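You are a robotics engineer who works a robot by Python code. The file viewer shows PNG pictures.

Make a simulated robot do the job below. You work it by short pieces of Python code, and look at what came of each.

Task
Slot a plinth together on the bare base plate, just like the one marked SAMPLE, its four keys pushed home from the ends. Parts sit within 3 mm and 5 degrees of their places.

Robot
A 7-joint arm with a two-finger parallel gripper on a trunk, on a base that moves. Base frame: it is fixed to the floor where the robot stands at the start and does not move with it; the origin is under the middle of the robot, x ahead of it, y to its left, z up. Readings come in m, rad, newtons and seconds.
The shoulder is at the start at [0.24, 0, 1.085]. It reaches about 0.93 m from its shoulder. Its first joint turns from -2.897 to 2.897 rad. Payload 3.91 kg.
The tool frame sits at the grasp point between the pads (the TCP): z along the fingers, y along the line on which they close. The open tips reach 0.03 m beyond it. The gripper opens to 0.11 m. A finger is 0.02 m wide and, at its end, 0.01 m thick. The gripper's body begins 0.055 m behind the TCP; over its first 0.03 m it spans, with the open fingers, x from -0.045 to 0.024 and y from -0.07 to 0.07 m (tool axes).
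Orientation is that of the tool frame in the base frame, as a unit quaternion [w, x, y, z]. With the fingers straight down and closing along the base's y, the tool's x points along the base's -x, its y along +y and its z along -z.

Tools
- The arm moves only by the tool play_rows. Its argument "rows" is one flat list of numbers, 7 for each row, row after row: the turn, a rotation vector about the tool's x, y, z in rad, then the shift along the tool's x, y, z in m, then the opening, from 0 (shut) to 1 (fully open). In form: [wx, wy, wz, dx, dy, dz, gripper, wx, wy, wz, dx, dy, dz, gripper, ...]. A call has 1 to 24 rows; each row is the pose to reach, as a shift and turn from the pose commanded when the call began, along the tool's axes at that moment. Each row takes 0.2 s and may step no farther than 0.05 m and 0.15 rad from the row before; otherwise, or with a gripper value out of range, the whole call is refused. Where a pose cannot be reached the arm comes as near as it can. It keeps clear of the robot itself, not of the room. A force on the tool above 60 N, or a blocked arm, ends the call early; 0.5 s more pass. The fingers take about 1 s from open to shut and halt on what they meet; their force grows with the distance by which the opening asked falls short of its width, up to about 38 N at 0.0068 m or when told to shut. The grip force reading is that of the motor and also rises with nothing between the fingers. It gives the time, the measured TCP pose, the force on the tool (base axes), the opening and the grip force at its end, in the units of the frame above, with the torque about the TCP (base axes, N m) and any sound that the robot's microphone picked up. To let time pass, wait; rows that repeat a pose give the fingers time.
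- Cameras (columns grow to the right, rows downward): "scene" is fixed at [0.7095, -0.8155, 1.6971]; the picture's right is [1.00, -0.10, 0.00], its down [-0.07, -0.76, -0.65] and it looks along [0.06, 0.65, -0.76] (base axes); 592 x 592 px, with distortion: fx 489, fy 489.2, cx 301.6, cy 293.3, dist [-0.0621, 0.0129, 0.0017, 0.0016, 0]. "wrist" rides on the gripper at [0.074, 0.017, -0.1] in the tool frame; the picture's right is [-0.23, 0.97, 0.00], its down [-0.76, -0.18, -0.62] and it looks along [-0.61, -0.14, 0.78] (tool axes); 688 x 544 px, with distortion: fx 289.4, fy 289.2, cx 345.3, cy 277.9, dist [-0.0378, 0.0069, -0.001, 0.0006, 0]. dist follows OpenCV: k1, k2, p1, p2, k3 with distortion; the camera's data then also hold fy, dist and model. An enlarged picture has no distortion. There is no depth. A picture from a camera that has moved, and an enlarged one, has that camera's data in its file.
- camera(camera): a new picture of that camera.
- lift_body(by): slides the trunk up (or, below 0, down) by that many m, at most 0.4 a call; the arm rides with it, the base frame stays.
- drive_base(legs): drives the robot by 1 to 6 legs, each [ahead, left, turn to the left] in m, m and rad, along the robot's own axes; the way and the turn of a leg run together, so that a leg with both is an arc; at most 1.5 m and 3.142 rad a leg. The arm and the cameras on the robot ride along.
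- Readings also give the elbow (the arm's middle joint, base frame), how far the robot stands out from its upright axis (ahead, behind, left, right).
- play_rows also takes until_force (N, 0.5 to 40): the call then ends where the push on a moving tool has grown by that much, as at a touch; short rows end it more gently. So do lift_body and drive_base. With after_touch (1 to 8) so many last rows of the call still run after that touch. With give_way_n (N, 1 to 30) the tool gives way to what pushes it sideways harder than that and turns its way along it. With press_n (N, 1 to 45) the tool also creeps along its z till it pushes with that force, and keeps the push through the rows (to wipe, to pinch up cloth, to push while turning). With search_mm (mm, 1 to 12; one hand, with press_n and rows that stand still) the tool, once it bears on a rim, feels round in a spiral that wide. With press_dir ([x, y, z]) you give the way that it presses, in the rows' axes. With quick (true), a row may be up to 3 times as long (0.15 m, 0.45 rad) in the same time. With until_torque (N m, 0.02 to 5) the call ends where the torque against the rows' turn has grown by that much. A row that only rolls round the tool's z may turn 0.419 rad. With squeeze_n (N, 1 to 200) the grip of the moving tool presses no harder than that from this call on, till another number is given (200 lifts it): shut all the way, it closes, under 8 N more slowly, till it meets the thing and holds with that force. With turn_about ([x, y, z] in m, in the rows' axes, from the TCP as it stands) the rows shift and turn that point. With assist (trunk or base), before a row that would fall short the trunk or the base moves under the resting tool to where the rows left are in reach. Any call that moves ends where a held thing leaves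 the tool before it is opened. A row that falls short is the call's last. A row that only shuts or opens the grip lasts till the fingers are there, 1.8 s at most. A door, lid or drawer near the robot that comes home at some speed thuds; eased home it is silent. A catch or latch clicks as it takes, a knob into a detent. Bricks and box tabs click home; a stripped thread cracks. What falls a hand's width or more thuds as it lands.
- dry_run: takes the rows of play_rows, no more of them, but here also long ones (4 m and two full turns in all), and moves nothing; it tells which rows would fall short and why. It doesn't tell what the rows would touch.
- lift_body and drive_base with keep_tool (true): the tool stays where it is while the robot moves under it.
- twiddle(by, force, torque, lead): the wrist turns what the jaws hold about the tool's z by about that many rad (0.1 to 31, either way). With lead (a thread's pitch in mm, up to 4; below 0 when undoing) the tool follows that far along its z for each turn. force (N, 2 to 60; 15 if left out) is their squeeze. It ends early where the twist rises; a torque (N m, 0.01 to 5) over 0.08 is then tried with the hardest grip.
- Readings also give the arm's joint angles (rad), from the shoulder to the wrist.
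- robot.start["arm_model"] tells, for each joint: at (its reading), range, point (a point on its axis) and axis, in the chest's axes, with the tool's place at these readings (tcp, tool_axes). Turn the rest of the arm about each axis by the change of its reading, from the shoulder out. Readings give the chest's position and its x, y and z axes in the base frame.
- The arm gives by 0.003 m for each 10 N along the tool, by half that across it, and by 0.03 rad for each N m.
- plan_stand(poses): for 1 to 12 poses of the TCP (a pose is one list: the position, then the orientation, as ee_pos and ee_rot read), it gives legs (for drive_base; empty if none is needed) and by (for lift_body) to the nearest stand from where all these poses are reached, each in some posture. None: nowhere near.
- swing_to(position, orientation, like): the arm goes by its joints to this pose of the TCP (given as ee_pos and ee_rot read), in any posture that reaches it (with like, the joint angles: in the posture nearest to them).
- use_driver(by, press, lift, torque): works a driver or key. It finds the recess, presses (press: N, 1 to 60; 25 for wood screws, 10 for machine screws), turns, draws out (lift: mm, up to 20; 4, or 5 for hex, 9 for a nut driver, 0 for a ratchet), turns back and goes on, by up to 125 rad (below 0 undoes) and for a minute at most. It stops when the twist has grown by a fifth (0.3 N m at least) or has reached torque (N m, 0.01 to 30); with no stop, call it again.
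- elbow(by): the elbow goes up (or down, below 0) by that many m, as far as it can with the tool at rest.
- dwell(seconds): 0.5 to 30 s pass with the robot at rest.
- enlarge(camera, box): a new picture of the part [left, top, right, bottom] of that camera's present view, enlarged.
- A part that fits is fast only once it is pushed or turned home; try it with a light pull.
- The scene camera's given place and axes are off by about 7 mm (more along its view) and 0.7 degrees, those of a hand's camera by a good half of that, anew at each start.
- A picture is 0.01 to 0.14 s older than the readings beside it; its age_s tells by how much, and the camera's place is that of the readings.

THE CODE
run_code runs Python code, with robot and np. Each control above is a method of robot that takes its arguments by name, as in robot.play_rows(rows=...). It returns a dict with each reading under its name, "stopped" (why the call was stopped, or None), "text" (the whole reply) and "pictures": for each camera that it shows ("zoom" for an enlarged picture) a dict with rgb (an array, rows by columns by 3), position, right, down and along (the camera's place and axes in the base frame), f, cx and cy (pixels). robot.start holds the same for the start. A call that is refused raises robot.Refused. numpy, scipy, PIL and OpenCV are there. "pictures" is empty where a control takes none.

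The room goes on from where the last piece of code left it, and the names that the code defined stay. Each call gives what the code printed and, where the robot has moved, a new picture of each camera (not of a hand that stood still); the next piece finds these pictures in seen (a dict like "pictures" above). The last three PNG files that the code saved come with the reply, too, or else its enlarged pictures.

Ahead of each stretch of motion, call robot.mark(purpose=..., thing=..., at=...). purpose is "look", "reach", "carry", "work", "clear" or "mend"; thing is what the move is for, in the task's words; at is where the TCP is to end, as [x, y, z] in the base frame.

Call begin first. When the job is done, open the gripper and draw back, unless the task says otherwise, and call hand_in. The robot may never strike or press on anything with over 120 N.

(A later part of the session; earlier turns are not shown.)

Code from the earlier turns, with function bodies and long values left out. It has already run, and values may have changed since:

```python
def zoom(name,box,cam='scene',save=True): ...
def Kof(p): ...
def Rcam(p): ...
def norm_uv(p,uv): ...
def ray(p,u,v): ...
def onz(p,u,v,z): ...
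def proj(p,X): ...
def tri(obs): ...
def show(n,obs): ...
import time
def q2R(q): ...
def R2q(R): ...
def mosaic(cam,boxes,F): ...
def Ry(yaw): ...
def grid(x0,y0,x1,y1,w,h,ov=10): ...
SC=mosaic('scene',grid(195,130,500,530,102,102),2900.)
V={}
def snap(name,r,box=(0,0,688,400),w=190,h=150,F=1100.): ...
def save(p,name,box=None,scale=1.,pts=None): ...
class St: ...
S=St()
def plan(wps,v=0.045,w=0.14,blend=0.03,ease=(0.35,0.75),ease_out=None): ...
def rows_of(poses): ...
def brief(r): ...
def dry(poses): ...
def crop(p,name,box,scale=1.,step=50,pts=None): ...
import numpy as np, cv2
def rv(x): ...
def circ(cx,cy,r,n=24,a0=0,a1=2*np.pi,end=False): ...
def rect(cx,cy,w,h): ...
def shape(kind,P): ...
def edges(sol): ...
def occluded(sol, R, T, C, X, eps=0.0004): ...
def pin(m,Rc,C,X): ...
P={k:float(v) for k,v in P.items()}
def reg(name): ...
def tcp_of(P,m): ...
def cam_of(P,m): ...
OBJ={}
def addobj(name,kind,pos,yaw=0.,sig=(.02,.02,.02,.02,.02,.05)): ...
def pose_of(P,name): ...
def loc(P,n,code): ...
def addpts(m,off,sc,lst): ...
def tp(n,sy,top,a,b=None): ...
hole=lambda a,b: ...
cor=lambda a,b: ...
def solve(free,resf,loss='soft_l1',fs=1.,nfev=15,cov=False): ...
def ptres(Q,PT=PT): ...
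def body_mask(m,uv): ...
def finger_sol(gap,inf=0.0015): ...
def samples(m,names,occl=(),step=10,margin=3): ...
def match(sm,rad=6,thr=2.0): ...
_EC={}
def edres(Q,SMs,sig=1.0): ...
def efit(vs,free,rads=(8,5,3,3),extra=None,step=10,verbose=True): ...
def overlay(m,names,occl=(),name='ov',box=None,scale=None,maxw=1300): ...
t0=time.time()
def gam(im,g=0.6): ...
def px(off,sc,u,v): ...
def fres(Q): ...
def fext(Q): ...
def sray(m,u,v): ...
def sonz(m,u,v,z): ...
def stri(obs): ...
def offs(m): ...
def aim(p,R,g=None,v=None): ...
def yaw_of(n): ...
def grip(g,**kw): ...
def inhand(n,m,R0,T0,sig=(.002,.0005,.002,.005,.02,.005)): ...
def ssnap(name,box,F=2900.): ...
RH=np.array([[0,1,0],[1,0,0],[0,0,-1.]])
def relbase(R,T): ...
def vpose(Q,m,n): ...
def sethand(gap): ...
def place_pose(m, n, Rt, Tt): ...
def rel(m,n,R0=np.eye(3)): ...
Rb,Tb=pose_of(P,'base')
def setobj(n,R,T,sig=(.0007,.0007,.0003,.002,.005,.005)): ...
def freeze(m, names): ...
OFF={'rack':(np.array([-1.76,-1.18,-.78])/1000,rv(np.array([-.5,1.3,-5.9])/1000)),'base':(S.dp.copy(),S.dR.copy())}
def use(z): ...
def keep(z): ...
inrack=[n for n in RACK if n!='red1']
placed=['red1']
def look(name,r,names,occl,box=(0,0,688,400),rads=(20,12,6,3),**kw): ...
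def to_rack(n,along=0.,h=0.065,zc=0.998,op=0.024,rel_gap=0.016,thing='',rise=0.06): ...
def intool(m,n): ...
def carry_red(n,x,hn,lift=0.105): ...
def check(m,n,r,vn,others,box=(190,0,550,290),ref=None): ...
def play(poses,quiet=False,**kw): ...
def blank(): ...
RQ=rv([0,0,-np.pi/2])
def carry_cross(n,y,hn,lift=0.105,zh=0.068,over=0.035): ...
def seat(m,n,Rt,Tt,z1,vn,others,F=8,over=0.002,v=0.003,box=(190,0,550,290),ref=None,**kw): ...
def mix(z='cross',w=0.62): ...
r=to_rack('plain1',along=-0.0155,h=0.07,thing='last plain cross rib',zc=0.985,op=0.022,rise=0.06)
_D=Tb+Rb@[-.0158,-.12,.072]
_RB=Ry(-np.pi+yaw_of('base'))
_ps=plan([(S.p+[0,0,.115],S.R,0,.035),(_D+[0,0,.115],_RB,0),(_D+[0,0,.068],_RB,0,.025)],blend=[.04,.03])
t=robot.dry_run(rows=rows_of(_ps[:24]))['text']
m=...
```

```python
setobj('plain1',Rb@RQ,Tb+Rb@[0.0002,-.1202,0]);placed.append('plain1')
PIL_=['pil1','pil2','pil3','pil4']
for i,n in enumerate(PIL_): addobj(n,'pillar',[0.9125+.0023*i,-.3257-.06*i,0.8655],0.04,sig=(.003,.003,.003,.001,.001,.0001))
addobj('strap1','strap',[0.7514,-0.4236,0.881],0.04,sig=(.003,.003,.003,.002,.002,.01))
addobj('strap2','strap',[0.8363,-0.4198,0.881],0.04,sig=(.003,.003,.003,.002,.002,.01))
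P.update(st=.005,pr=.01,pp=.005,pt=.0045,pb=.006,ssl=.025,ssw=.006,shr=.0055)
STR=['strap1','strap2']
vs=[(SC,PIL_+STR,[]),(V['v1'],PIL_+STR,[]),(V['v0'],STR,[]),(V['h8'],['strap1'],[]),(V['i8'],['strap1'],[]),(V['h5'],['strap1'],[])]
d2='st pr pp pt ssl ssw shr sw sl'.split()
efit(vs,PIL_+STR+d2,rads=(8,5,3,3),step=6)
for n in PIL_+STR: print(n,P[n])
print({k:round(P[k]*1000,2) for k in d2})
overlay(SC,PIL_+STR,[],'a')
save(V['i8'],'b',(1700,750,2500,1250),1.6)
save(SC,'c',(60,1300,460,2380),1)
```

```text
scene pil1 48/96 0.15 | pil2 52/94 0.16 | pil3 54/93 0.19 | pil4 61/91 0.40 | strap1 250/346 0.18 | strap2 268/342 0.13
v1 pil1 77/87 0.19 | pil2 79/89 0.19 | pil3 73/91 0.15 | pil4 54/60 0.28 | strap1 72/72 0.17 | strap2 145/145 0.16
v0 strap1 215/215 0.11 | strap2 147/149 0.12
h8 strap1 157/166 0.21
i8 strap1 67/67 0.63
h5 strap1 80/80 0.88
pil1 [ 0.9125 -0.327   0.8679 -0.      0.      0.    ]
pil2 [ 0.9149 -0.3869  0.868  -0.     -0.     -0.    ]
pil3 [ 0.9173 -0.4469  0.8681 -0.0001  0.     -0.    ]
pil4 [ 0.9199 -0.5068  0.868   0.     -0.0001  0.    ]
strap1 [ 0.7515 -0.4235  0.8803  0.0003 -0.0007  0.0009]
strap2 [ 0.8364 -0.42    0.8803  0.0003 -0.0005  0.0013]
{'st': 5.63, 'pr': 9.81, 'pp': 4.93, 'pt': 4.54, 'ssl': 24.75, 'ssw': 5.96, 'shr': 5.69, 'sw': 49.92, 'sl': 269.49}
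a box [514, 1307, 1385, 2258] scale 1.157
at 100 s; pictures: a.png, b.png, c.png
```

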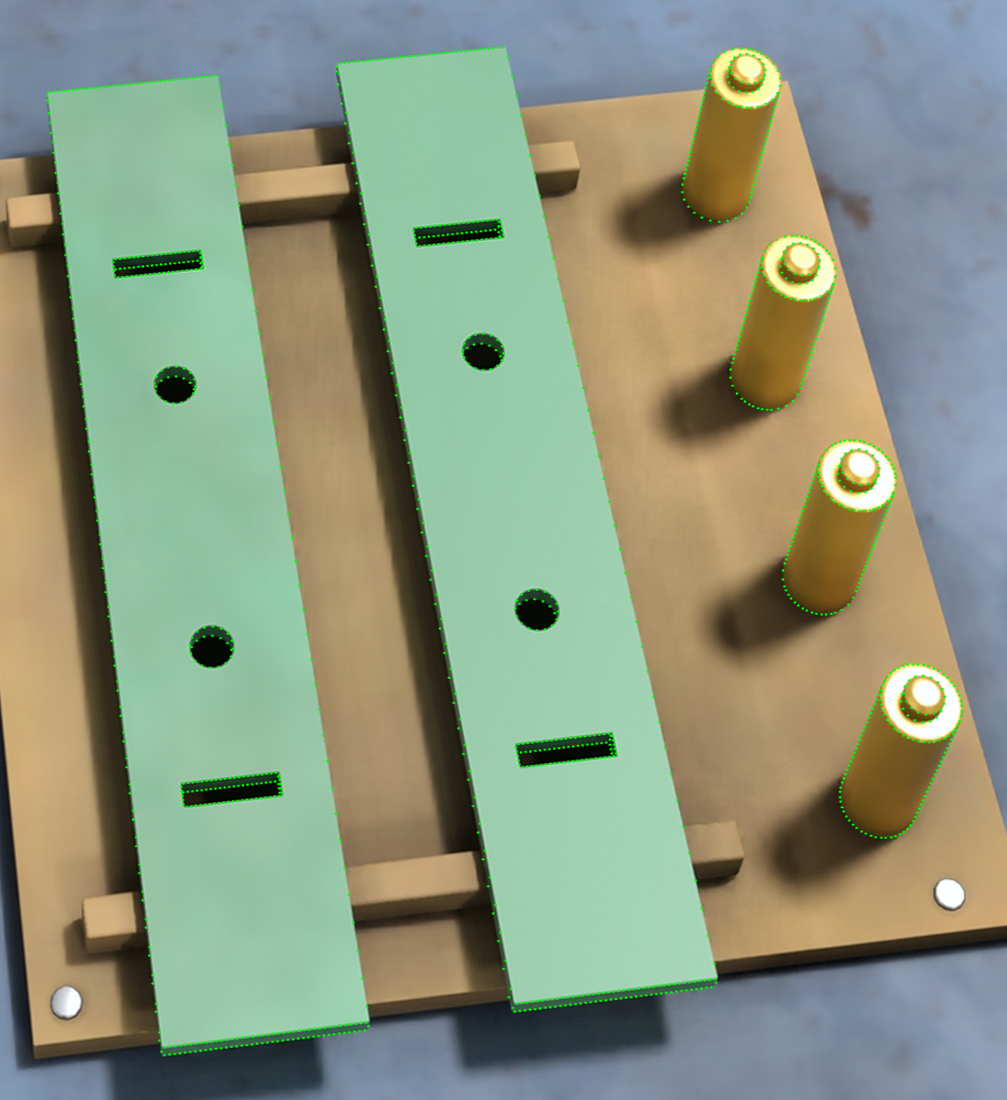

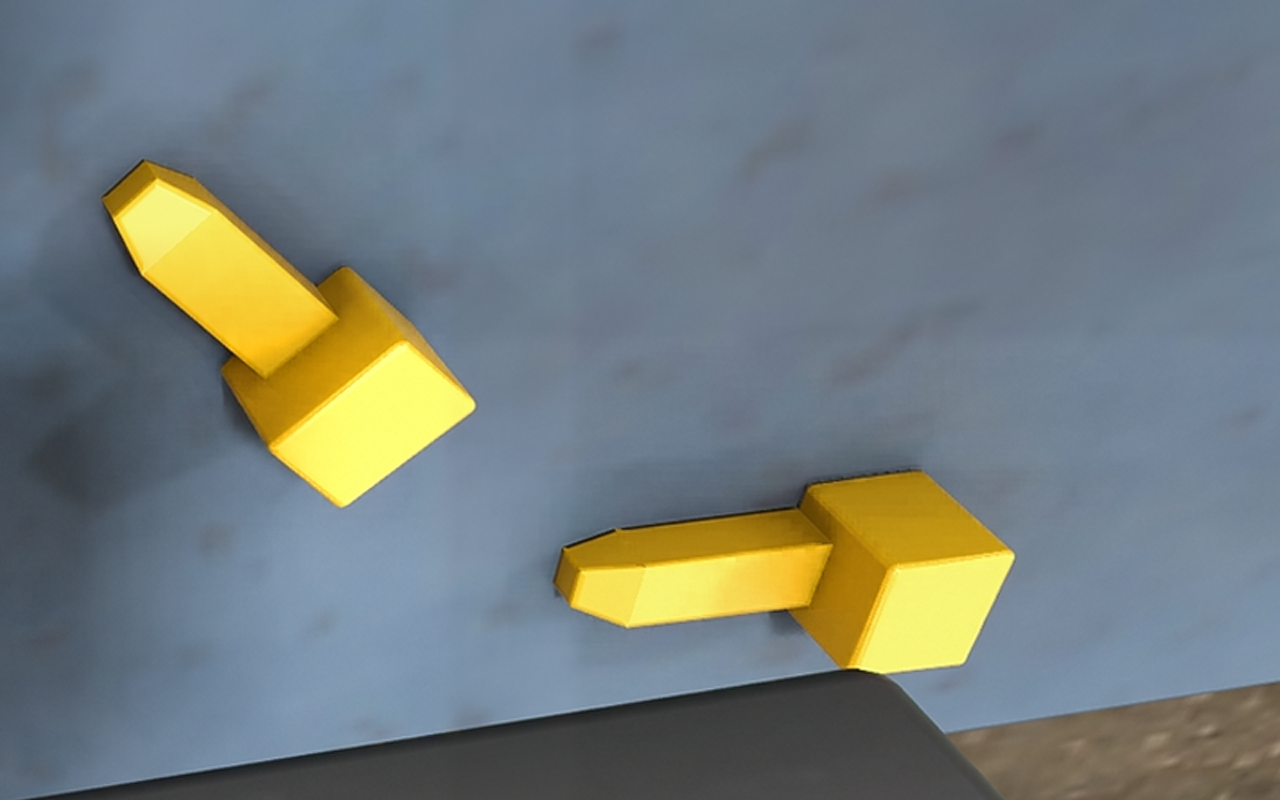

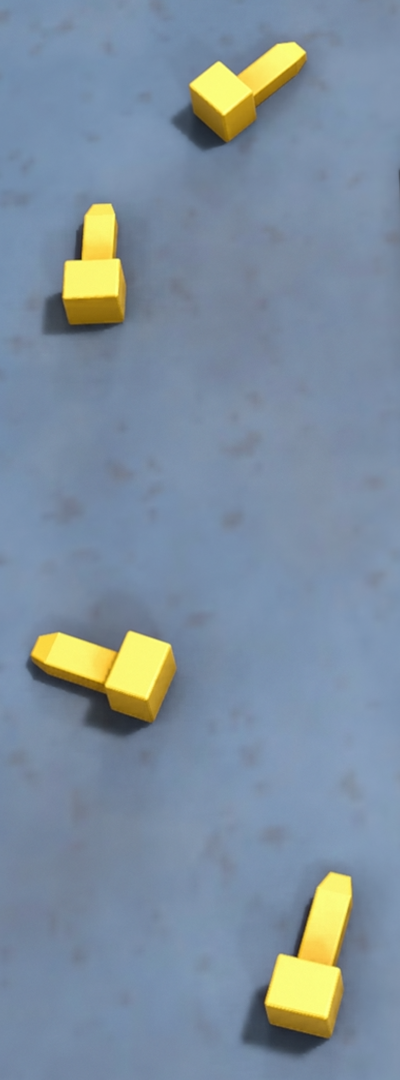

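```python
robot.mark(purpose='clear',thing=S.thing,at=list(S.p+[0,0,.075]))
grip(0.016)
r=play(plan([(S.p+[0,0,0.075],None,0.016,0.035)]))
S.thing='first brass pillar'
robot.mark(purpose='reach',thing=S.thing,at=[0.9125,-0.327,0.936])
b0=np.array(r['robot x, y, heading']);e0=np.array(r['ee_pos'])
r=robot.drive_base(legs=[[-0.035,-0.265,0.0]])
print(r['text'])
b1=np.array(r['robot x, y, heading']);Rd=rv([0,0,b1[2]-b0[2]])
S.p=Rd@(S.p-np.r_[b0[:2],0])+np.r_[b1[:2],0];S.R=Rd@S.R;print(S.p,np.array(r['ee_pos'])-S.p)
m=snap('d1',r,box=(0,0,688,330));reg('d1')
efit([(m,['base']+placed+STR,[])],['d1'],rads=(20,12,6,3));offs(m);print(P['d1'])
sc=ssnap('frame',(215,215,325,345))
efit([(sc,placed,['base']),(m,placed,['base'])],placed,rads=(4,3,3))
for n in placed: rel(m,n,RQ if not n.startswith('red') else np.eye(3))
overlay(sc,['base']+placed,[],'a',scale=1.5);save(m,'b',scale=.45)
```

```text
t=101.7 ee=[0.6799, -0.1859, 0.938] rot=[0.001, 1.0, 0.019, 0.0] F=[-0.5, -0.5, 0.2] T=[0.0, 0.0, -0.04] gap=0.0157 gf=0.0 q=[1.737, 1.703, -1.491, 2.119, -1.417, 1.571, 0.346] elbow=[0.3328, -0.2905, 1.1408] stopped=None | cmd [ 0.6849 -0.1851  0.9346] d(mm) [-5.  -0.8  3.4] {'mean force': [-0.1, 0.04, -0.63]}
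t=102.8 ee=[0.6801, -0.187, 1.0099] rot=[0.001, 1.0, 0.019, 0.0] F=[-0.2, -0.2, 0.1] T=[-0.01, 0.0, 0.01] gap=0.0157 gf=0.0 q=[1.738, 1.789, -1.349, 2.068, -1.274, 1.656, 0.326] elbow=[0.3341, -0.2819, 1.1731] stopped=None | cmd [ 0.6849 -0.1851  1.0096] d(mm) [-4.8 -1.9  0.3] {}
time_s: 105.5
ee_pos: [0.6448, -0.4478, 1.0086]
ee_rot: [0.001, 1.0, 0.019, 0.0]
contact_force: [-0.1, 0.0, -0.5]
torque: [0.0, 0.0, -0.02]
finger_gap: 0.0157
finger_force: 0.0
joint angles: [1.737, 1.789, -1.349, 2.068, -1.274, 1.656, 0.326]
elbow: [0.2994, -0.5443, 1.1736]
trunk travel left (down, up): [-0.603, 0.079]
robot x, y, heading: [0.0832, -0.1962, 0.002]
stands out: [0.663, 0.34, 0.34, 0.42]
chest position: [0.2245, -0.1947, 1.0887]
chest axes: [[1.0, -0.0007, -0.0004], [0.0007, 1.0, -0.0004], [0.0004, 0.0004, 1.0]]
[ 0.6505 -0.4525  1.0096] [-0.0057  0.0047 -0.001 ]
d1 base 68/69 0.70 | red1 78/82 0.54 | red2 33/54 0.25 | red3 4/11 0.95 | lug2 25/25 1.51 | plain1 115/121 2.77 | strap1 195/227 0.19
offset mm [-4.83  5.05 -1.03] mrad [-0.9 -4.1 -7.7]
[-0.0003  0.0004 -0.0003 -0.0004 -0.0015  0.0009]
scene_frame red1 107/183 0.18 | red2 89/163 0.15 | red3 113/171 0.17 | eye 158/195 0.32 | lug2 150/177 0.37 | lug1 172/202 0.31 | plain2 89/99 0.25 | plain1 120/173 0.35
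d1 red1 78/82 0.32 | red2 32/54 0.13 | red3 4/11 1.56 | lug2 24/24 0.19 | plain1 114/121 0.13
red1 rel base mm [-29.9    0.5    0.04] mrad [ 0.7 -1.2  2.6]
red2 rel base mm [-0.29  0.57  0.04] mrad [0.5 0.5 0.6]
red3 rel base mm [30.03  0.39  0.06] mrad [0.3 0.1 2.3]
eye rel base mm [-0.15  0.57  0.07] mrad [0.2 0.1 0.6]
lug2 rel base mm [  0.19 -74.64  -0.07] mrad [-0.2 -1.7 -0.5]
lug1 rel base mm [-0.07 75.79  0.05] mrad [0.  0.4 3.3]
plain2 rel base mm [ -0.65 120.85   0.08] mrad [-0.2 -1.3  0.1]
plain1 rel base mm [   0.12 -119.28   -0.12] mrad [ 0.6 -0.9 -3. ]
a box [22, 22, 647, 773] scale 1.5
at 105 s; pictures: scene, wrist, a.png, b.png
```

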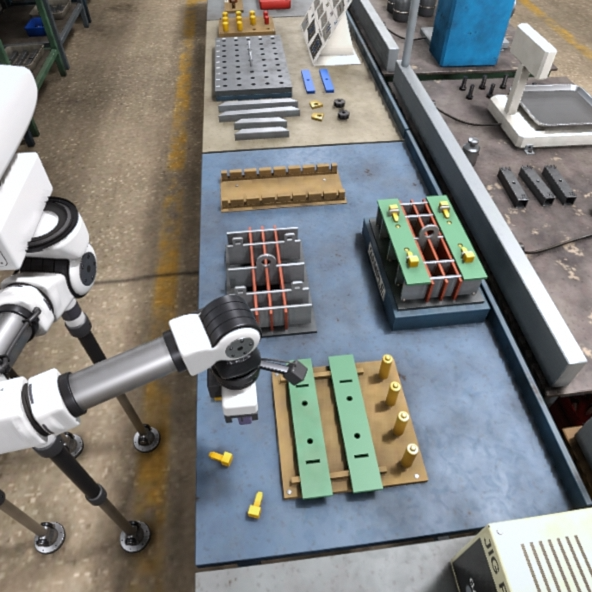

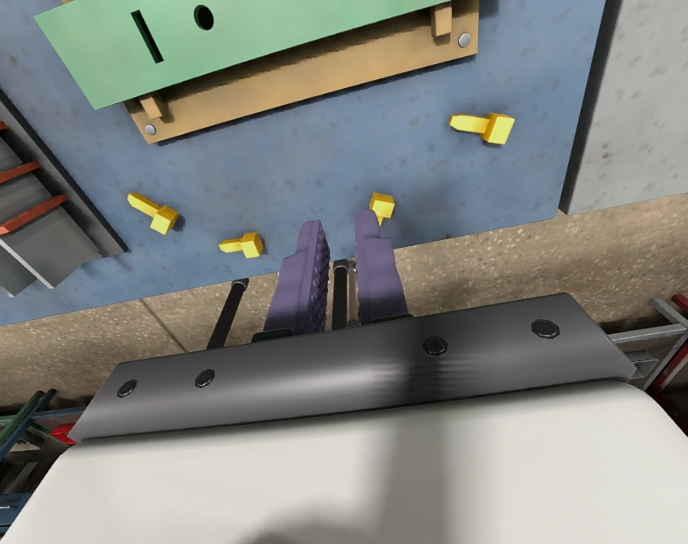

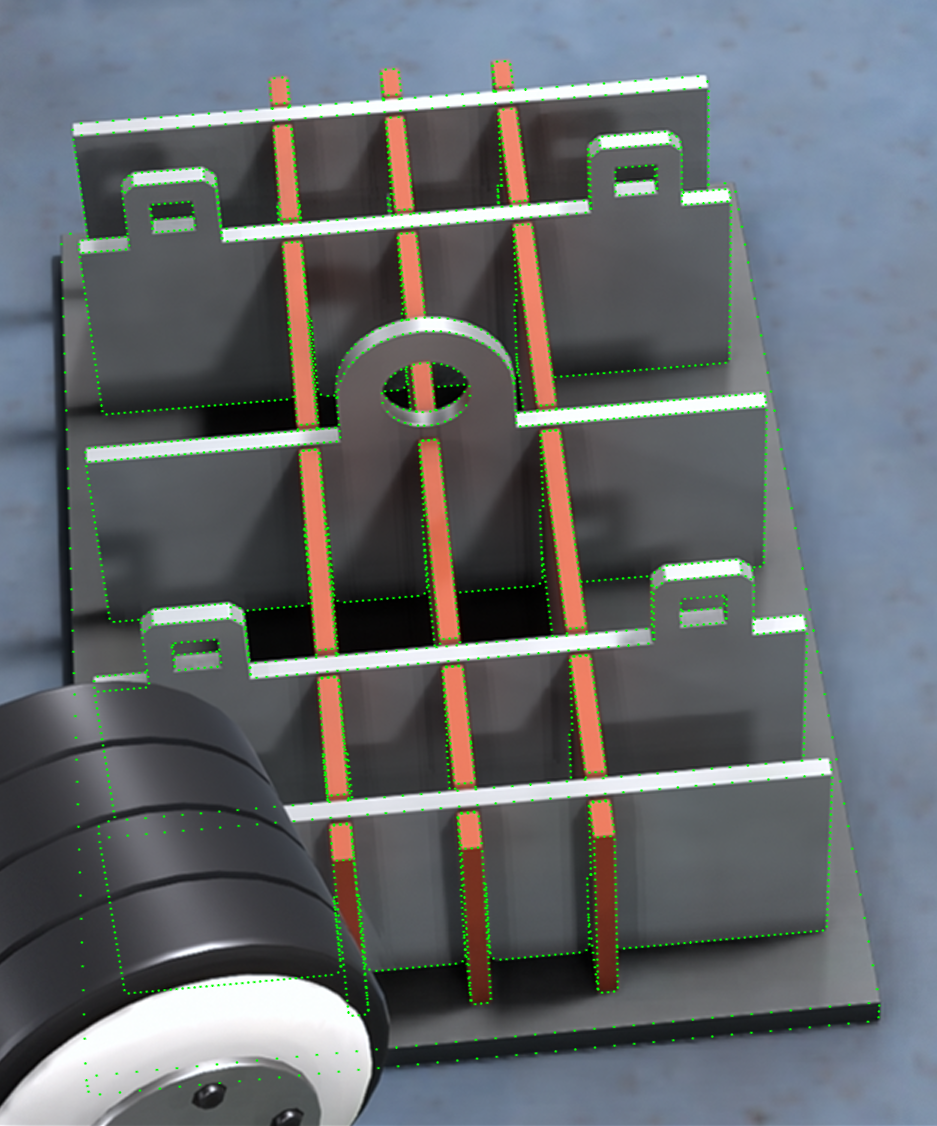

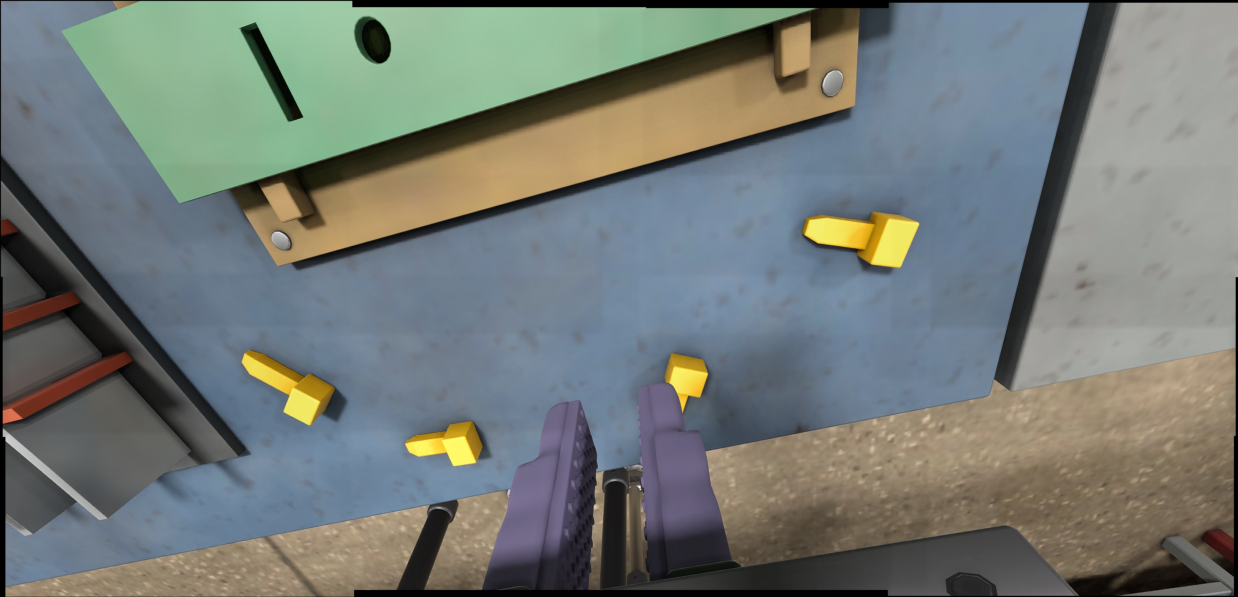

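```python
src4=r'''
_shape0=shape;_edges0=edges
class Sol(list): pass
def poly_edges(Vx,Fs):
    c=Vx.mean(0);Ns=[];E={}
    for i,f in enumerate(Fs):
        n=np.cross(Vx[f[2]]-Vx[f[0]],Vx[f[3]]-Vx[f[1]]);n/=np.linalg.norm(n)
        if n@(Vx[f[0]]-c)<0: n=-n
        Ns.append(n)
        for a,b in zip(f,f[1:]+f[:1]): E.setdefault((min(a,b),max(a,b)),[]).append(i)
    ks=[k for k in E]
    return [np.array([Vx[k[0]] for k in ks]),np.array([Vx[k[1]] for k in ks]),np.array([Ns[E[k][0]] for k in ks]),np.array([Ns[E[k][-1]] for k in ks]),np.zeros(len(ks),bool)]
def shape(kind,P):
    if kind!='key': return _shape0(kind,P)
    l=P['kl']/2;b=P['ksw']/2;e=l+P['ksl'];t=P['ktw']/2;y=e-P['ktl'];z0=P['kz0']
    head=([rect(0,0,P['kw'],P['kl'])],0,P['kh'],'z')
    s=Sol([head,([rect(0,(l+y)/2,2*b,y-l)],z0,min(P['kz1'],P['kz2']),'z'),([np.array([(-b,y),(b,y),(t,e),(-t,e)])],z0,P['kth'],'z')])
    Vx=np.array([(sx*w,yy,zz) for yy,w,h in((l,b,P['kz1']),(y,b,P['kz2']),(e,t,P['kth'])) for sx,zz in((-1,z0),(1,z0),(1,h),(-1,h))])
    Fs=[[i+j,i+(j+1)%4,i+4+(j+1)%4,i+4+j] for i in(0,4) for j in range(4)]+[[8,9,10,11]]
    s.E=[np.concatenate([a,b]) for a,b in zip(_edges0([head]),poly_edges(Vx,Fs))]
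    return s
def edges(sol): return sol.E if isinstance(sol,Sol) else _edges0(sol)
'''
open('geo4.py','w').write(src4);exec(src4)
ZT=0.858
P.update(kw=.018,kl=.014,kh=.018,ksw=.010,ksl=.030,ktl=.007,ktw=.006,kz0=0.,kz1=.008,kz2=.008,kth=.005)
KEYS=['key1','key2','key3','key4']
kp={'key1':[(218,62),(254,91),(225,115),(190,85)],'key2':[(65,261),(121,259),(120,295),(63,297)],'key3':[(107,683),(128,632),(169,643),(149,694)],'key4':[(279,954),(341,963),(331,1018),(265,1006)]}
tips={'key1':(301,52),'key2':(100,205),'key3':(36,648),'key4':(337,874)}
kc=lambda a,b:(lambda P:(a*P['kw']/2,b*P['kl']/2,P['kh']))
pts=[]
for n in KEYS:
    c=np.mean([sonz(SC,u+60,v+1300,ZT+.018) for u,v in kp[n]],0);t=sonz(SC,tips[n][0]+60,tips[n][1]+1300,ZT+.005)
    hd=np.arctan2(*(t-c)[1::-1]);print(n,c,np.degrees(hd),np.linalg.norm((t-c)[:2]))
    addobj(n,'key',[c[0],c[1],ZT],hd-np.pi/2,sig=(.005,.005,.0005,.002,.002,.1))
overlay(V['i8'],KEYS[:2],[],'a');overlay(SC,KEYS,[],'b')
```

```text
key1 [ 0.6294 -0.2773  0.876 ] 39.13202574655553 0.0338155922674171
key2 [ 0.588  -0.3465  0.876 ] 90.08403840567425 0.03470821398700057
key3 [ 0.6053 -0.475   0.876 ] 158.8721500447314 0.034337200489409955
key4 [ 0.6522 -0.569   0.876 ] 74.79969601566347 0.034604863826162915
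a box [1722, 795, 2375, 1183] scale 1.991
b box [44, 1301, 451, 2377] scale 1.022
at 105 s; pictures: a.png, b.png
```

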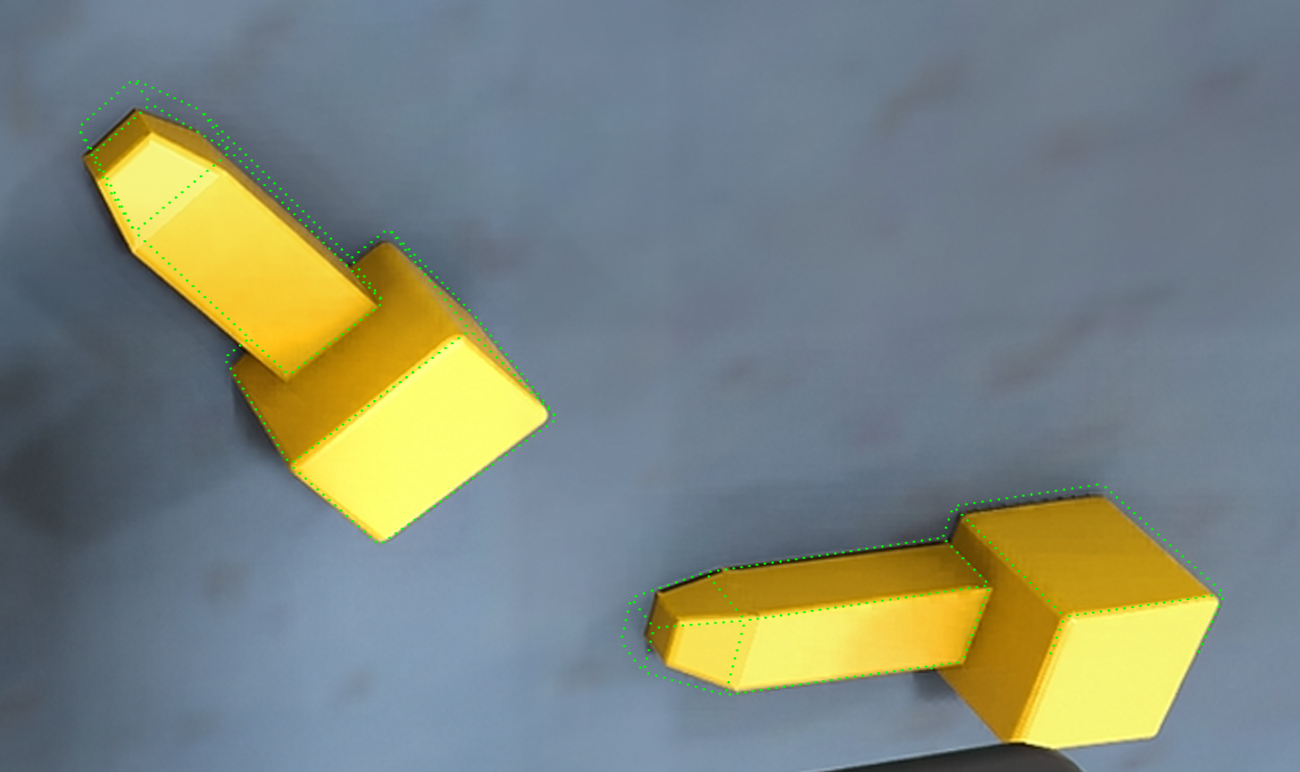

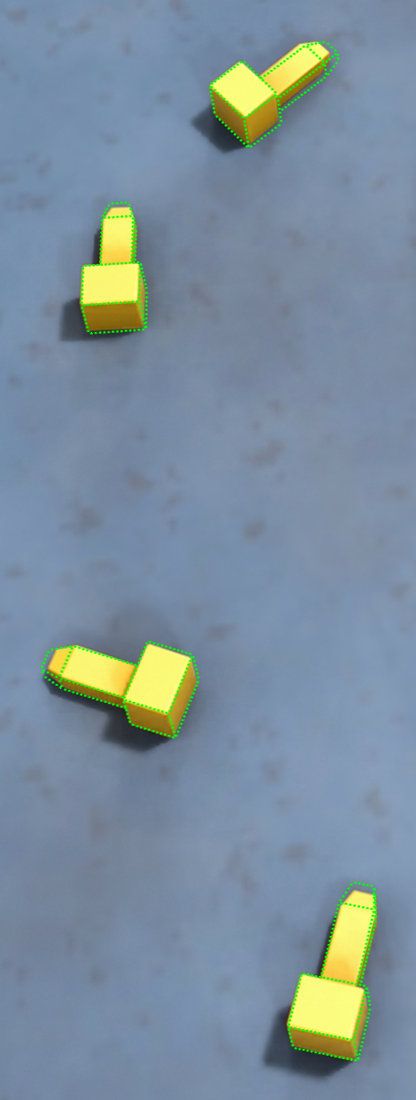

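```python
P['ksl']=.028;P['key1'][5]+=0.04
vs=[(SC,KEYS,[]),(V['i8'],KEYS[:2],[]),(V['d1'],KEYS,[]),(V['h8'],KEYS[:3],[])]
efit(vs,KEYS,rads=(8,5,3),step=5,verbose=False)
d3='kw kl kh ksw ksl ktl ktw kz1 kz2 kth'.split()
efit(vs,KEYS+d3,rads=(5,3,3),step=5)
print({k:round(P[k]*1000,2) for k in d3})
scf=V['scene_frame']
for n in placed:
    R,T=pose_of(P,n);setobj(n,R,T,sig=(.0007,.0007,.0005,.002,.005,.005))
vs=[(SC,['base']+KEYS+STR+PIL_,[]),(scf,placed,['base']),(V['h8'],['base']+placed+KEYS[:3]+['strap1'],[]),(V['i8'],['base']+placed+KEYS[:2]+['strap1'],[]),(V['d1'],['base']+placed+KEYS+['strap1'],[]),(V['h7'],['base']+placed[:-1],[]),(V['h6'],['base']+placed[:-2],[]),(V['v1'],['base']+STR+PIL_,[]),(V['v0'],['base']+STR,[]),(V['h1'],['base'],['red1'])]
d4='t H Lr Lc lw lh w0 w1 ww eR ez bw bl st'.split()
t0=time.time()
efit(vs,['scene','h8','i8','d1','h7','h6','v1','v0','h1','base']+placed+KEYS+STR+PIL_+d4,rads=(4,3),step=14)
print(time.time()-t0,{k:round(P[k]*1000,2) for k in d4+d3})
for n in ['base']+KEYS+STR+PIL_: print(n,P[n],np.degrees(yaw_of(n)))
for n in placed: rel(scf,n,RQ if not n.startswith('red') else np.eye(3))
overlay(V['i8'],KEYS[:2],[],'a')
```

```text
Traceback (most recent call last):
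  File "code47", line 4, in <module>
    efit(vs,KEYS,rads=(8,5,3),step=5,verbose=False)
    ~~~~^^^^^^^^^^^^^^^^^^^^^^^^^^^^^^^^^^^^^^^^^^^
  File "code13", line 159, in solve
    Q=un(x);r0=resf(Q);p0=pri(Q)
               ~~~~^^^
ValueError: too many values to unpack (expected 2)
at 105 s; pictures: none, as the robot has not moved
```

```python
def edres(Q,SMs,sig=1.0):
    cams={};out=[];key=tuple(v for v in Q.values() if isinstance(v,float))
    if _EC.get('__k')!=key: _EC.clear();_EC['__k']=key
    for s in SMs:
        m=s['m'];n=s['n'];kind=OBJ[n]['kind']
        if m['name'] not in cams: cams[m['name']]=cam_of(Q,m)
        if kind not in _EC: _EC[kind]=edges(OBJ[n].get('sol') or shape(kind,Q))[:2]
        A,B=_EC[kind];R,T=vpose(Q,m,n)
        X=(A[s['ei']]+(B-A)[s['ei']]*s['tt'][:,None])@R.T+T
        out.append(((pin(m,*cams[m['name']],X)-s['tg'])*s['nr']).sum(1)*s['w']/sig)
    return np.concatenate(out)
_EC.clear()
vs=[(SC,KEYS,[]),(V['i8'],KEYS[:2],[]),(V['d1'],KEYS,[]),(V['h8'],KEYS[:3],[])]
efit(vs,KEYS,rads=(8,5,3),step=5,verbose=False)
d3='kw kl kh ksw ksl ktl ktw kz1 kz2 kth'.split()
efit(vs,KEYS+d3,rads=(5,3,3),step=5)
print({k:round(P[k]*1000,2) for k in d3})
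scf=V['scene_frame']
for n in placed:
    R,T=pose_of(P,n);setobj(n,R,T,sig=(.0007,.0007,.0005,.002,.005,.005))
vs=[(SC,['base']+KEYS+STR+PIL_,[]),(scf,placed,['base']),(V['h8'],['base']+placed+KEYS[:3]+['strap1'],[]),(V['i8'],['base']+placed+KEYS[:2]+['strap1'],[]),(V['d1'],['base']+placed+KEYS+['strap1'],[]),(V['h7'],['base']+placed[:-1],[]),(V['h6'],['base']+placed[:-2],[]),(V['v1'],['base']+STR+PIL_,[]),(V['v0'],['base']+STR,[]),(V['h1'],['base'],['red1'])]
d4='t H Lr Lc lw lh w0 w1 ww eR ez bw bl st'.split()
t0=time.time()
efit(vs,['scene','h8','i8','d1','h7','h6','v1','v0','h1','base']+placed+KEYS+STR+PIL_+d4,rads=(4,3),step=14)
print(time.time()-t0,{k:round(P[k]*1000,2) for k in d4+d3})
for n in ['base']+KEYS+STR+PIL_: print(n,P[n],np.degrees(yaw_of(n)))
for n in placed: rel(scf,n,RQ if not n.startswith('red') else np.eye(3))
overlay(V['i8'],KEYS[:2],[],'a')
```

```text
scene key1 108/115 0.62 | key2 76/107 0.23 | key3 134/137 0.23 | key4 131/142 0.52
i8 key1 201/262 0.36 | key2 196/201 0.41
d1 key1 189/195 0.50 | key2 153/155 0.43 | key3 83/84 0.29 | key4 215/238 0.32
h8 key1 123/202 0.47 | key2 190/194 0.33 | key3 181/195 0.42
{'kw': 17.72, 'kl': 13.78, 'kh': 17.03, 'ksw': 10.09, 'ksl': 28.06, 'ktl': 6.06, 'ktw': 5.97, 'kz1': 7.57, 'kz2': 7.83, 'kth': 4.77}
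scene base 275/323 0.15 | key1 36/37 0.19 | key2 24/32 0.21 | key3 46/46 0.14 | key4 42/46 0.22 | strap1 152/243 0.18 | strap2 160/240 0.10 | pil1 30/76 0.16 | pil2 35/76 0.15 | pil3 36/74 0.18 | pil4 45/73 0.37
scene_frame red1 77/132 0.26 | red2 75/116 0.28 | red3 85/124 0.20 | eye 124/153 0.25 | lug2 106/131 0.34 | lug1 132/153 0.25 | plain2 68/76 0.19 | plain1 101/138 0.27
h8 base 108/116 0.32 | red1 201/221 0.22 | red2 227/251 0.37 | red3 255/274 0.62 | eye 282/290 0.29 | lug2 220/232 0.16 | lug1 226/230 0.41 | plain2 59/59 0.42 | plain1 110/116 0.21 | key1 46/68 0.22 | key2 62/63 0.32 | key3 62/66 0.33 | strap1 97/100 0.17
i8 base 58/60 0.29 | red1 110/122 0.27 | red2 239/272 0.39 | red3 261/280 0.59 | eye 245/270 0.36 | lug2 282/337 0.65 | lug1 30/30 0.85 | plain1 84/85 0.26 | key1 72/87 0.28 | key2 64/66 0.38 | strap1 64/64 0.19
d1 base 68/68 0.29 | red1 56/58 0.34 | red2 24/39 0.18 | red3 2/6 0.60 | lug2 18/18 0.68 | plain1 89/94 0.12 | key1 63/66 0.39 | key2 47/47 0.24 | key3 28/29 0.20 | key4 72/79 0.27 | strap1 154/188 0.22
h7 base 86/89 0.46 | red1 231/235 0.16 | red2 259/264 0.13 | red3 282/285 0.18 | eye 247/251 0.27 | lug2 188/195 0.46 | lug1 234/252 0.20 | plain2 114/117 0.21
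h6 base 146/155 0.46 | red1 338/345 0.34 | red2 374/378 0.35 | red3 377/388 0.36 | eye 230/237 0.15 | lug2 219/227 0.41 | lug1 238/245 0.43
v1 base 207/329 0.09 | strap1 37/37 0.12 | strap2 88/88 0.15 | pil1 53/63 0.29 | pil2 53/63 0.27 | pil3 45/62 0.23 | pil4 30/36 0.40
v0 base 156/208 0.11 | strap1 140/140 0.14 | strap2 98/100 0.12
h1 base 243/264 0.31
12.391886234283447 {'t': 4.81, 'H': 59.71, 'Lr': 269.7, 'Lc': 169.63, 'lw': 23.79, 'lh': 22.01, 'w0': 5.26, 'w1': 15.1, 'ww': 11.07, 'eR': 21.89, 'ez': 14.16, 'bw': 189.44, 'bl': 289.74, 'st': 5.55, 'kw': 17.72, 'kl': 13.78, 'kh': 17.03, 'ksw': 10.09, 'ksl': 28.06, 'ktl': 6.06, 'ktw': 5.97, 'kz1': 7.57, 'kz2': 7.83, 'kth': 4.77}
base [ 0.6918 -0.0657  0.8658  0.0003  0.0001  0.0107] 2.332199081612333
key1 [ 0.629  -0.2766  0.8583 -0.0001  0.0008  0.0351] -48.85565817628541
key2 [ 0.5875 -0.346   0.8582 -0.0001  0.0003 -0.0341] -1.8699890235838856
key3 [ 0.6048 -0.4751  0.8582 -0.0002  0.0001 -0.0304] 67.12942017162462
key4 [ 0.6514 -0.5687  0.8581 -0.0001  0.0002 -0.0384] -17.3986507095493
strap1 [ 0.7514 -0.4234  0.8803 -0.0008  0.0003  0.0004] 2.3142360777671525
strap2 [ 0.8363 -0.4199  0.8803 -0.0005 -0.0001  0.0005] 2.317635929706516
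pil1 [ 0.9124 -0.3268  0.8677  0.     -0.      0.    ] 2.29183198421864
pil2 [ 0.9148 -0.3868  0.8677 -0.     -0.0001 -0.    ] 2.2918310788021747
pil3 [ 0.9173 -0.4467  0.8677 -0.     -0.     -0.    ] 2.2918299096497896
pil4 [ 0.9197 -0.5066  0.8676  0.     -0.0001  0.    ] 2.2918320680620576
red1 rel base mm [-29.92   0.14   0.26] mrad [-0.4  0.   2.3]
red2 rel base mm [-0.4   0.36  0.22] mrad [ 0.1 -0.   0.5]
red3 rel base mm [30.15  0.35  0.18] mrad [-0.7 -1.6  1.2]
eye rel base mm [-0.14  0.37  0.23] mrad [-0.   0.1  0.8]
lug2 rel base mm [ -0.1  -74.94   0.16] mrad [-0.5 -0.6  2. ]
lug1 rel base mm [-0.04 75.58  0.24] mrad [ 1.  -0.5  3.6]
plain2 rel base mm [ -0.68 120.73   0.16] mrad [ 0.1 -0.9  0.8]
plain1 rel base mm [  -0.07 -119.4     0.16] mrad [ 1.  -0.4 -3. ]
a box [1723, 809, 2372, 1181] scale 2.003
at 105 s; pictures: a.png
```

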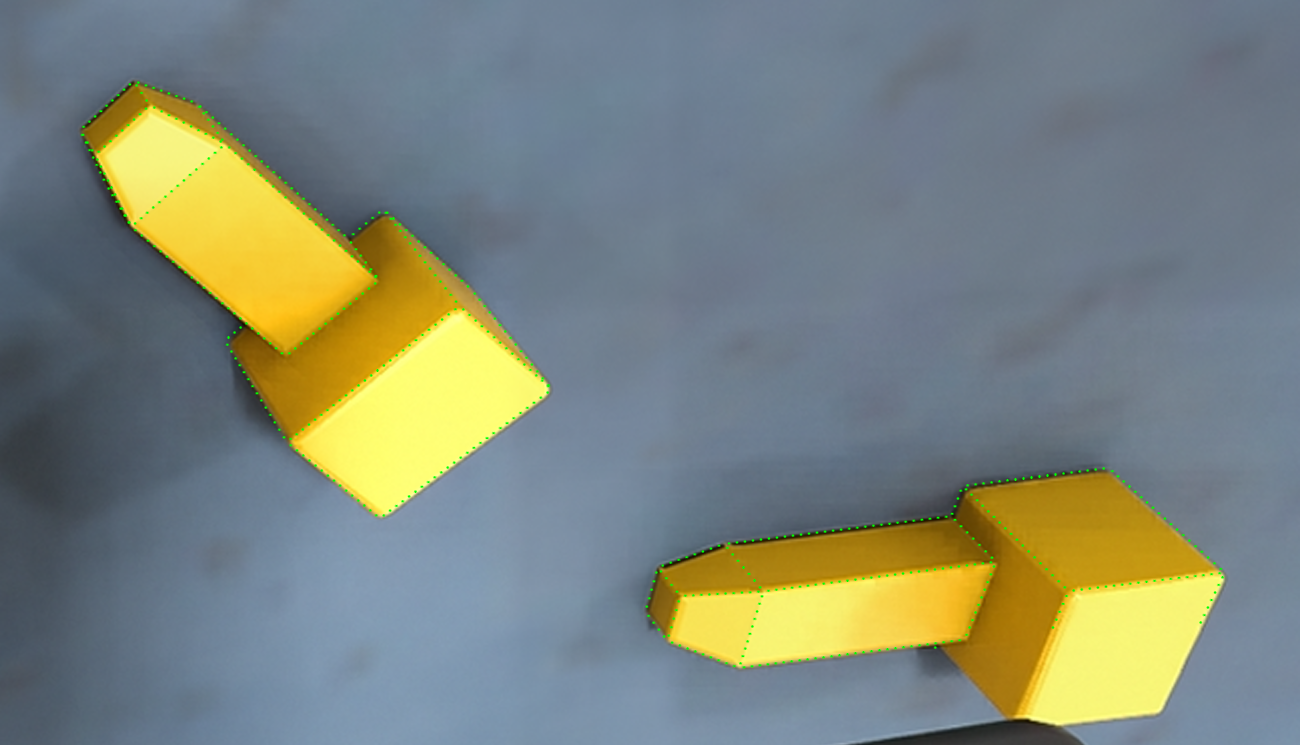

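```python
offs(V['d1']);OFF['tray']=(np.array([-3.8,4.8,-0.3])/1000,rv(np.array([0,-1.,-6.])/1000))
Rb,Tb=pose_of(P,'base');RP=Ry(-np.pi+yaw_of('base'))
intray=list(PIL_)
def pil_grasp(n): return pose_of(P,n)[1]+[0,0,0.068]
use('tray');G=pil_grasp('pil1')
robot.mark(purpose='reach',thing=S.thing,at=list(G))
ps=plan([aim(G+[0,0,.06],RP,0.036),aim(G,RP,0.036,0.03)],blend=0.025)
dry(ps)
r=play(ps)
m=snap('g9',r,box=(0,0,688,330));reg('g9')
save(m,'a',scale=.45)
```

```text
offset mm [-4.73  5.12 -1.03] mrad [-0.6 -2.7 -7.5]
every row is in reach
t=108.0 ee=[0.913, -0.3305, 0.937] rot=[0.0, 1.0, 0.02, 0.001] F=[-0.3, 0.3, -0.3] T=[-0.02, -0.02, 0.0] gap=0.0361 gf=0.0 q=[0.904, 1.728, -1.625, 1.353, -1.407, 1.55, 0.403] elbow=[0.5718, -0.4525, 1.1404] stopped=None | cmd [ 0.9162 -0.3316  0.936 ] d(mm) [-3.2  1.1  1. ] {}
at 108 s; pictures: scene, wrist, a.png
```

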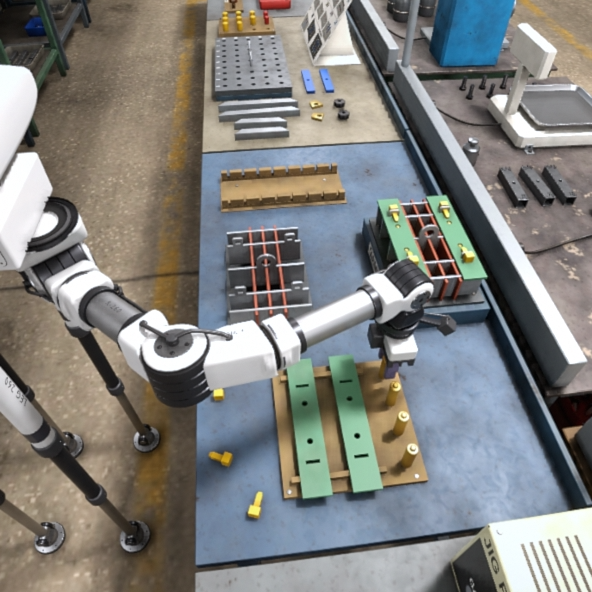

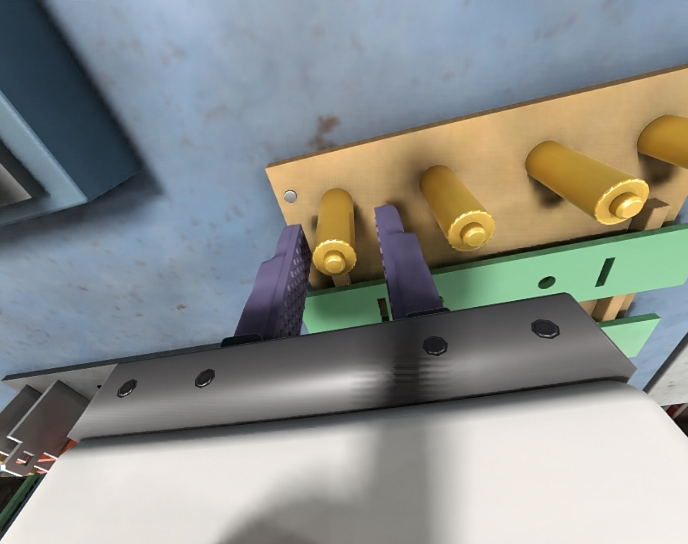

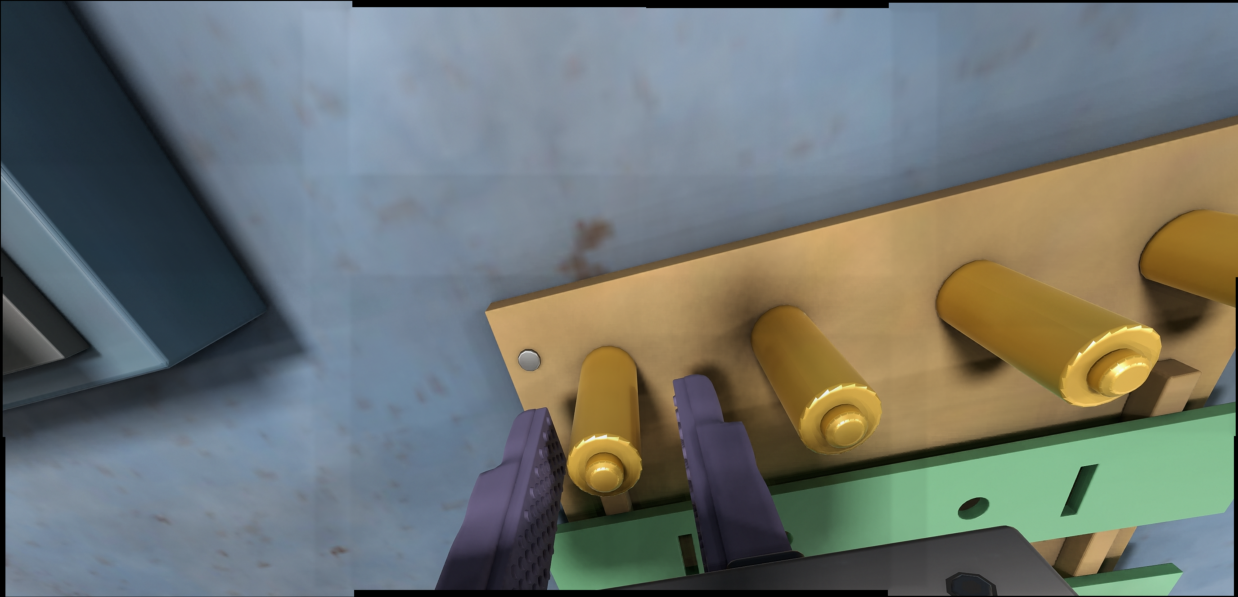

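```python
efit([(m,intray+STR,[])],['g9'],rads=(20,12,6,3),step=6);offs(m);print(P['g9'])
efit([(m,intray+STR,[]),(SC,intray+STR,[])],['g9','pr','pp','pt','ph']+intray,rads=(4,3),step=6);offs(m)
print({k:round(P[k]*1000,2) for k in ['pr','pp','pt','ph']})
RHP=RH@RQ.T
S.ih=intool(m,'pil1')
overlay(m,intray+STR,[],'a')
```

```text
g9 pil1 204/214 0.83 | pil2 241/247 1.01 | pil3 259/267 0.73 | pil4 54/70 0.97 | strap1 20/20 0.06 | strap2 190/214 0.37
offset mm [-4.41  1.69 -0.41] mrad [-0.2 -3.1 -6.7]
[-0.0008  0.0001 -0.0012  0.      0.0001  0.0004]
g9 pil1 208/217 0.42 | pil2 239/246 0.49 | pil3 258/269 0.54 | pil4 56/71 0.30 | strap1 20/20 0.18 | strap2 190/214 0.37
scene pil1 47/94 0.21 | pil2 52/94 0.35 | pil3 54/92 0.26 | pil4 62/91 0.29 | strap1 250/346 0.17 | strap2 258/341 0.11
offset mm [-4.37  1.71 -0.4 ] mrad [-0.5 -3.3 -6.9]
{'pr': 9.9, 'pp': 4.84, 'pt': 4.69, 'ph': 59.37}
pil1 in tool mm [ 0.61 -3.13 67.39] mrad [    2.1    -1.2 -1571. ]
a box [1219, 424, 2753, 1327] scale 0.847
at 108 s; pictures: a.png
```

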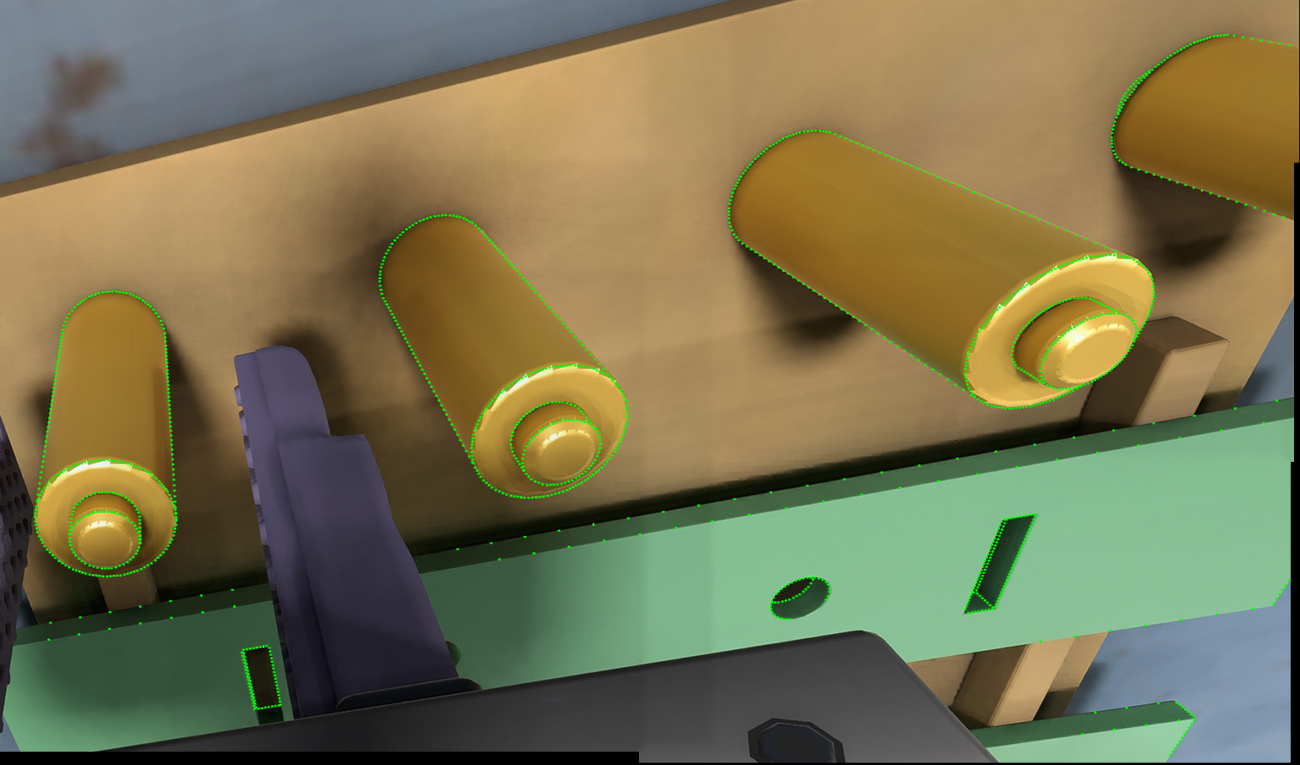

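```python
P['ph']=0.0597
def close_on(Gact,R,g1,thr=0.0012):
    # centre while the fingers close
    p,Rc,_,_=aim(Gact,R)
    if np.linalg.norm((p-S.p)[:2])>thr:
        return play([(p,S.R.copy(),g1/0.11),(p,S.R.copy(),0.)])
    return grip(0.0)
def carry_pil(n,x,y,hn,zt=0.10):
    G=pil_grasp(n);G[2]=S.p[2]+S.dp[2];h=G[2]-pose_of(P,n)[1][2]
    r=close_on(G,RP,0.028);assert 0.016<r['finger_gap']<0.022
    intray.remove(n);S.Rrel=np.eye(3)
    D=Tb+Rb@[x,y,h]
    robot.mark(purpose='carry',thing=S.thing,at=list(D))
    up=(S.p+[0,0,zt-.02],S.R.copy(),0,0.035);use('pl')
    ps=plan([up,aim(D+[0,0,zt],RP,0),aim(D+[0,0,0.014],RP,0,0.03)],blend=[0.04,0.03])
    r=play(ps)
    m=snap(hn,r,box=(0,0,688,330));reg(hn)
    k=inhand(n,m,S.ih[0],[0,0,h],sig=(.0015,.0003,.0005,.003,.01,.0001))
    efit([(m,['base']+placed,[n])],[hn],rads=(20,12,6,3),verbose=False)
    efit([(m,['base',n]+placed,[])],[hn,k],rads=(10,6,3,3),step=7)
    print(P[k],S.sd[k]);offs(m);rel(m,n);return m
OFF['pl']=(np.array([-3.8,1.8,0.])/1000,rv(np.array([0,-1.,-6.])/1000))
m=carry_pil('pil1',.06,.0375,'h9')
overlay(m,['base','pil1']+placed,[],'a',box=(900,400,1900,1300))
```

```text
t=108.9 ee=[0.914, -0.3264, 0.9388] rot=[0.0, 1.0, 0.02, 0.002] F=[0.4, -0.4, 0.1] T=[-0.02, 0.02, -0.03] gap=0.0192 gf=38.4 q=[0.897, 1.73, -1.625, 1.351, -1.407, 1.55, 0.408] elbow=[0.5727, -0.4487, 1.1452] stopped=None | cmd [ 0.9169 -0.3285  0.936 ] d(mm) [-2.9  2.1  2.8] {}
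t=112.2 ee=[0.7536, -0.0235, 0.9461] rot=[0.0, 1.0, 0.02, 0.002] F=[0.1, -0.4, -2.2] T=[-0.01, -0.01, 0.0] gap=0.0192 gf=38.4 q=[0.604, 1.799, -1.56, 1.939, -1.356, 1.497, 1.29] elbow=[0.6304, -0.3669, 1.1686] stopped=None | cmd [ 0.7541 -0.0276  0.9472] d(mm) [-0.5  4.1 -1.1] {}
h9 base 145/145 0.71 | pil1 117/119 0.67 | red1 37/37 0.66 | red2 128/128 0.47 | red3 366/393 0.48 | eye 198/205 0.43 | lug2 432/455 0.60 | lug1 177/177 0.51 | plain2 156/163 0.49 | plain1 109/109 0.57
[-0.0005  0.      0.0678 -0.0009 -0.0089  0.    ] [0.0001 0.0001 0.0003 0.0012 0.0021 0.0001]
offset mm [-1.3   4.03 -1.84] mrad [ 0.4 -3.  -8.1]
pil1 rel base mm [62.23 39.61 11.73] mrad [-0.3  8.9 -1.9]
a box [900, 400, 1900, 1300] scale 1.222
at 112 s; pictures: scene, wrist, a.png
```

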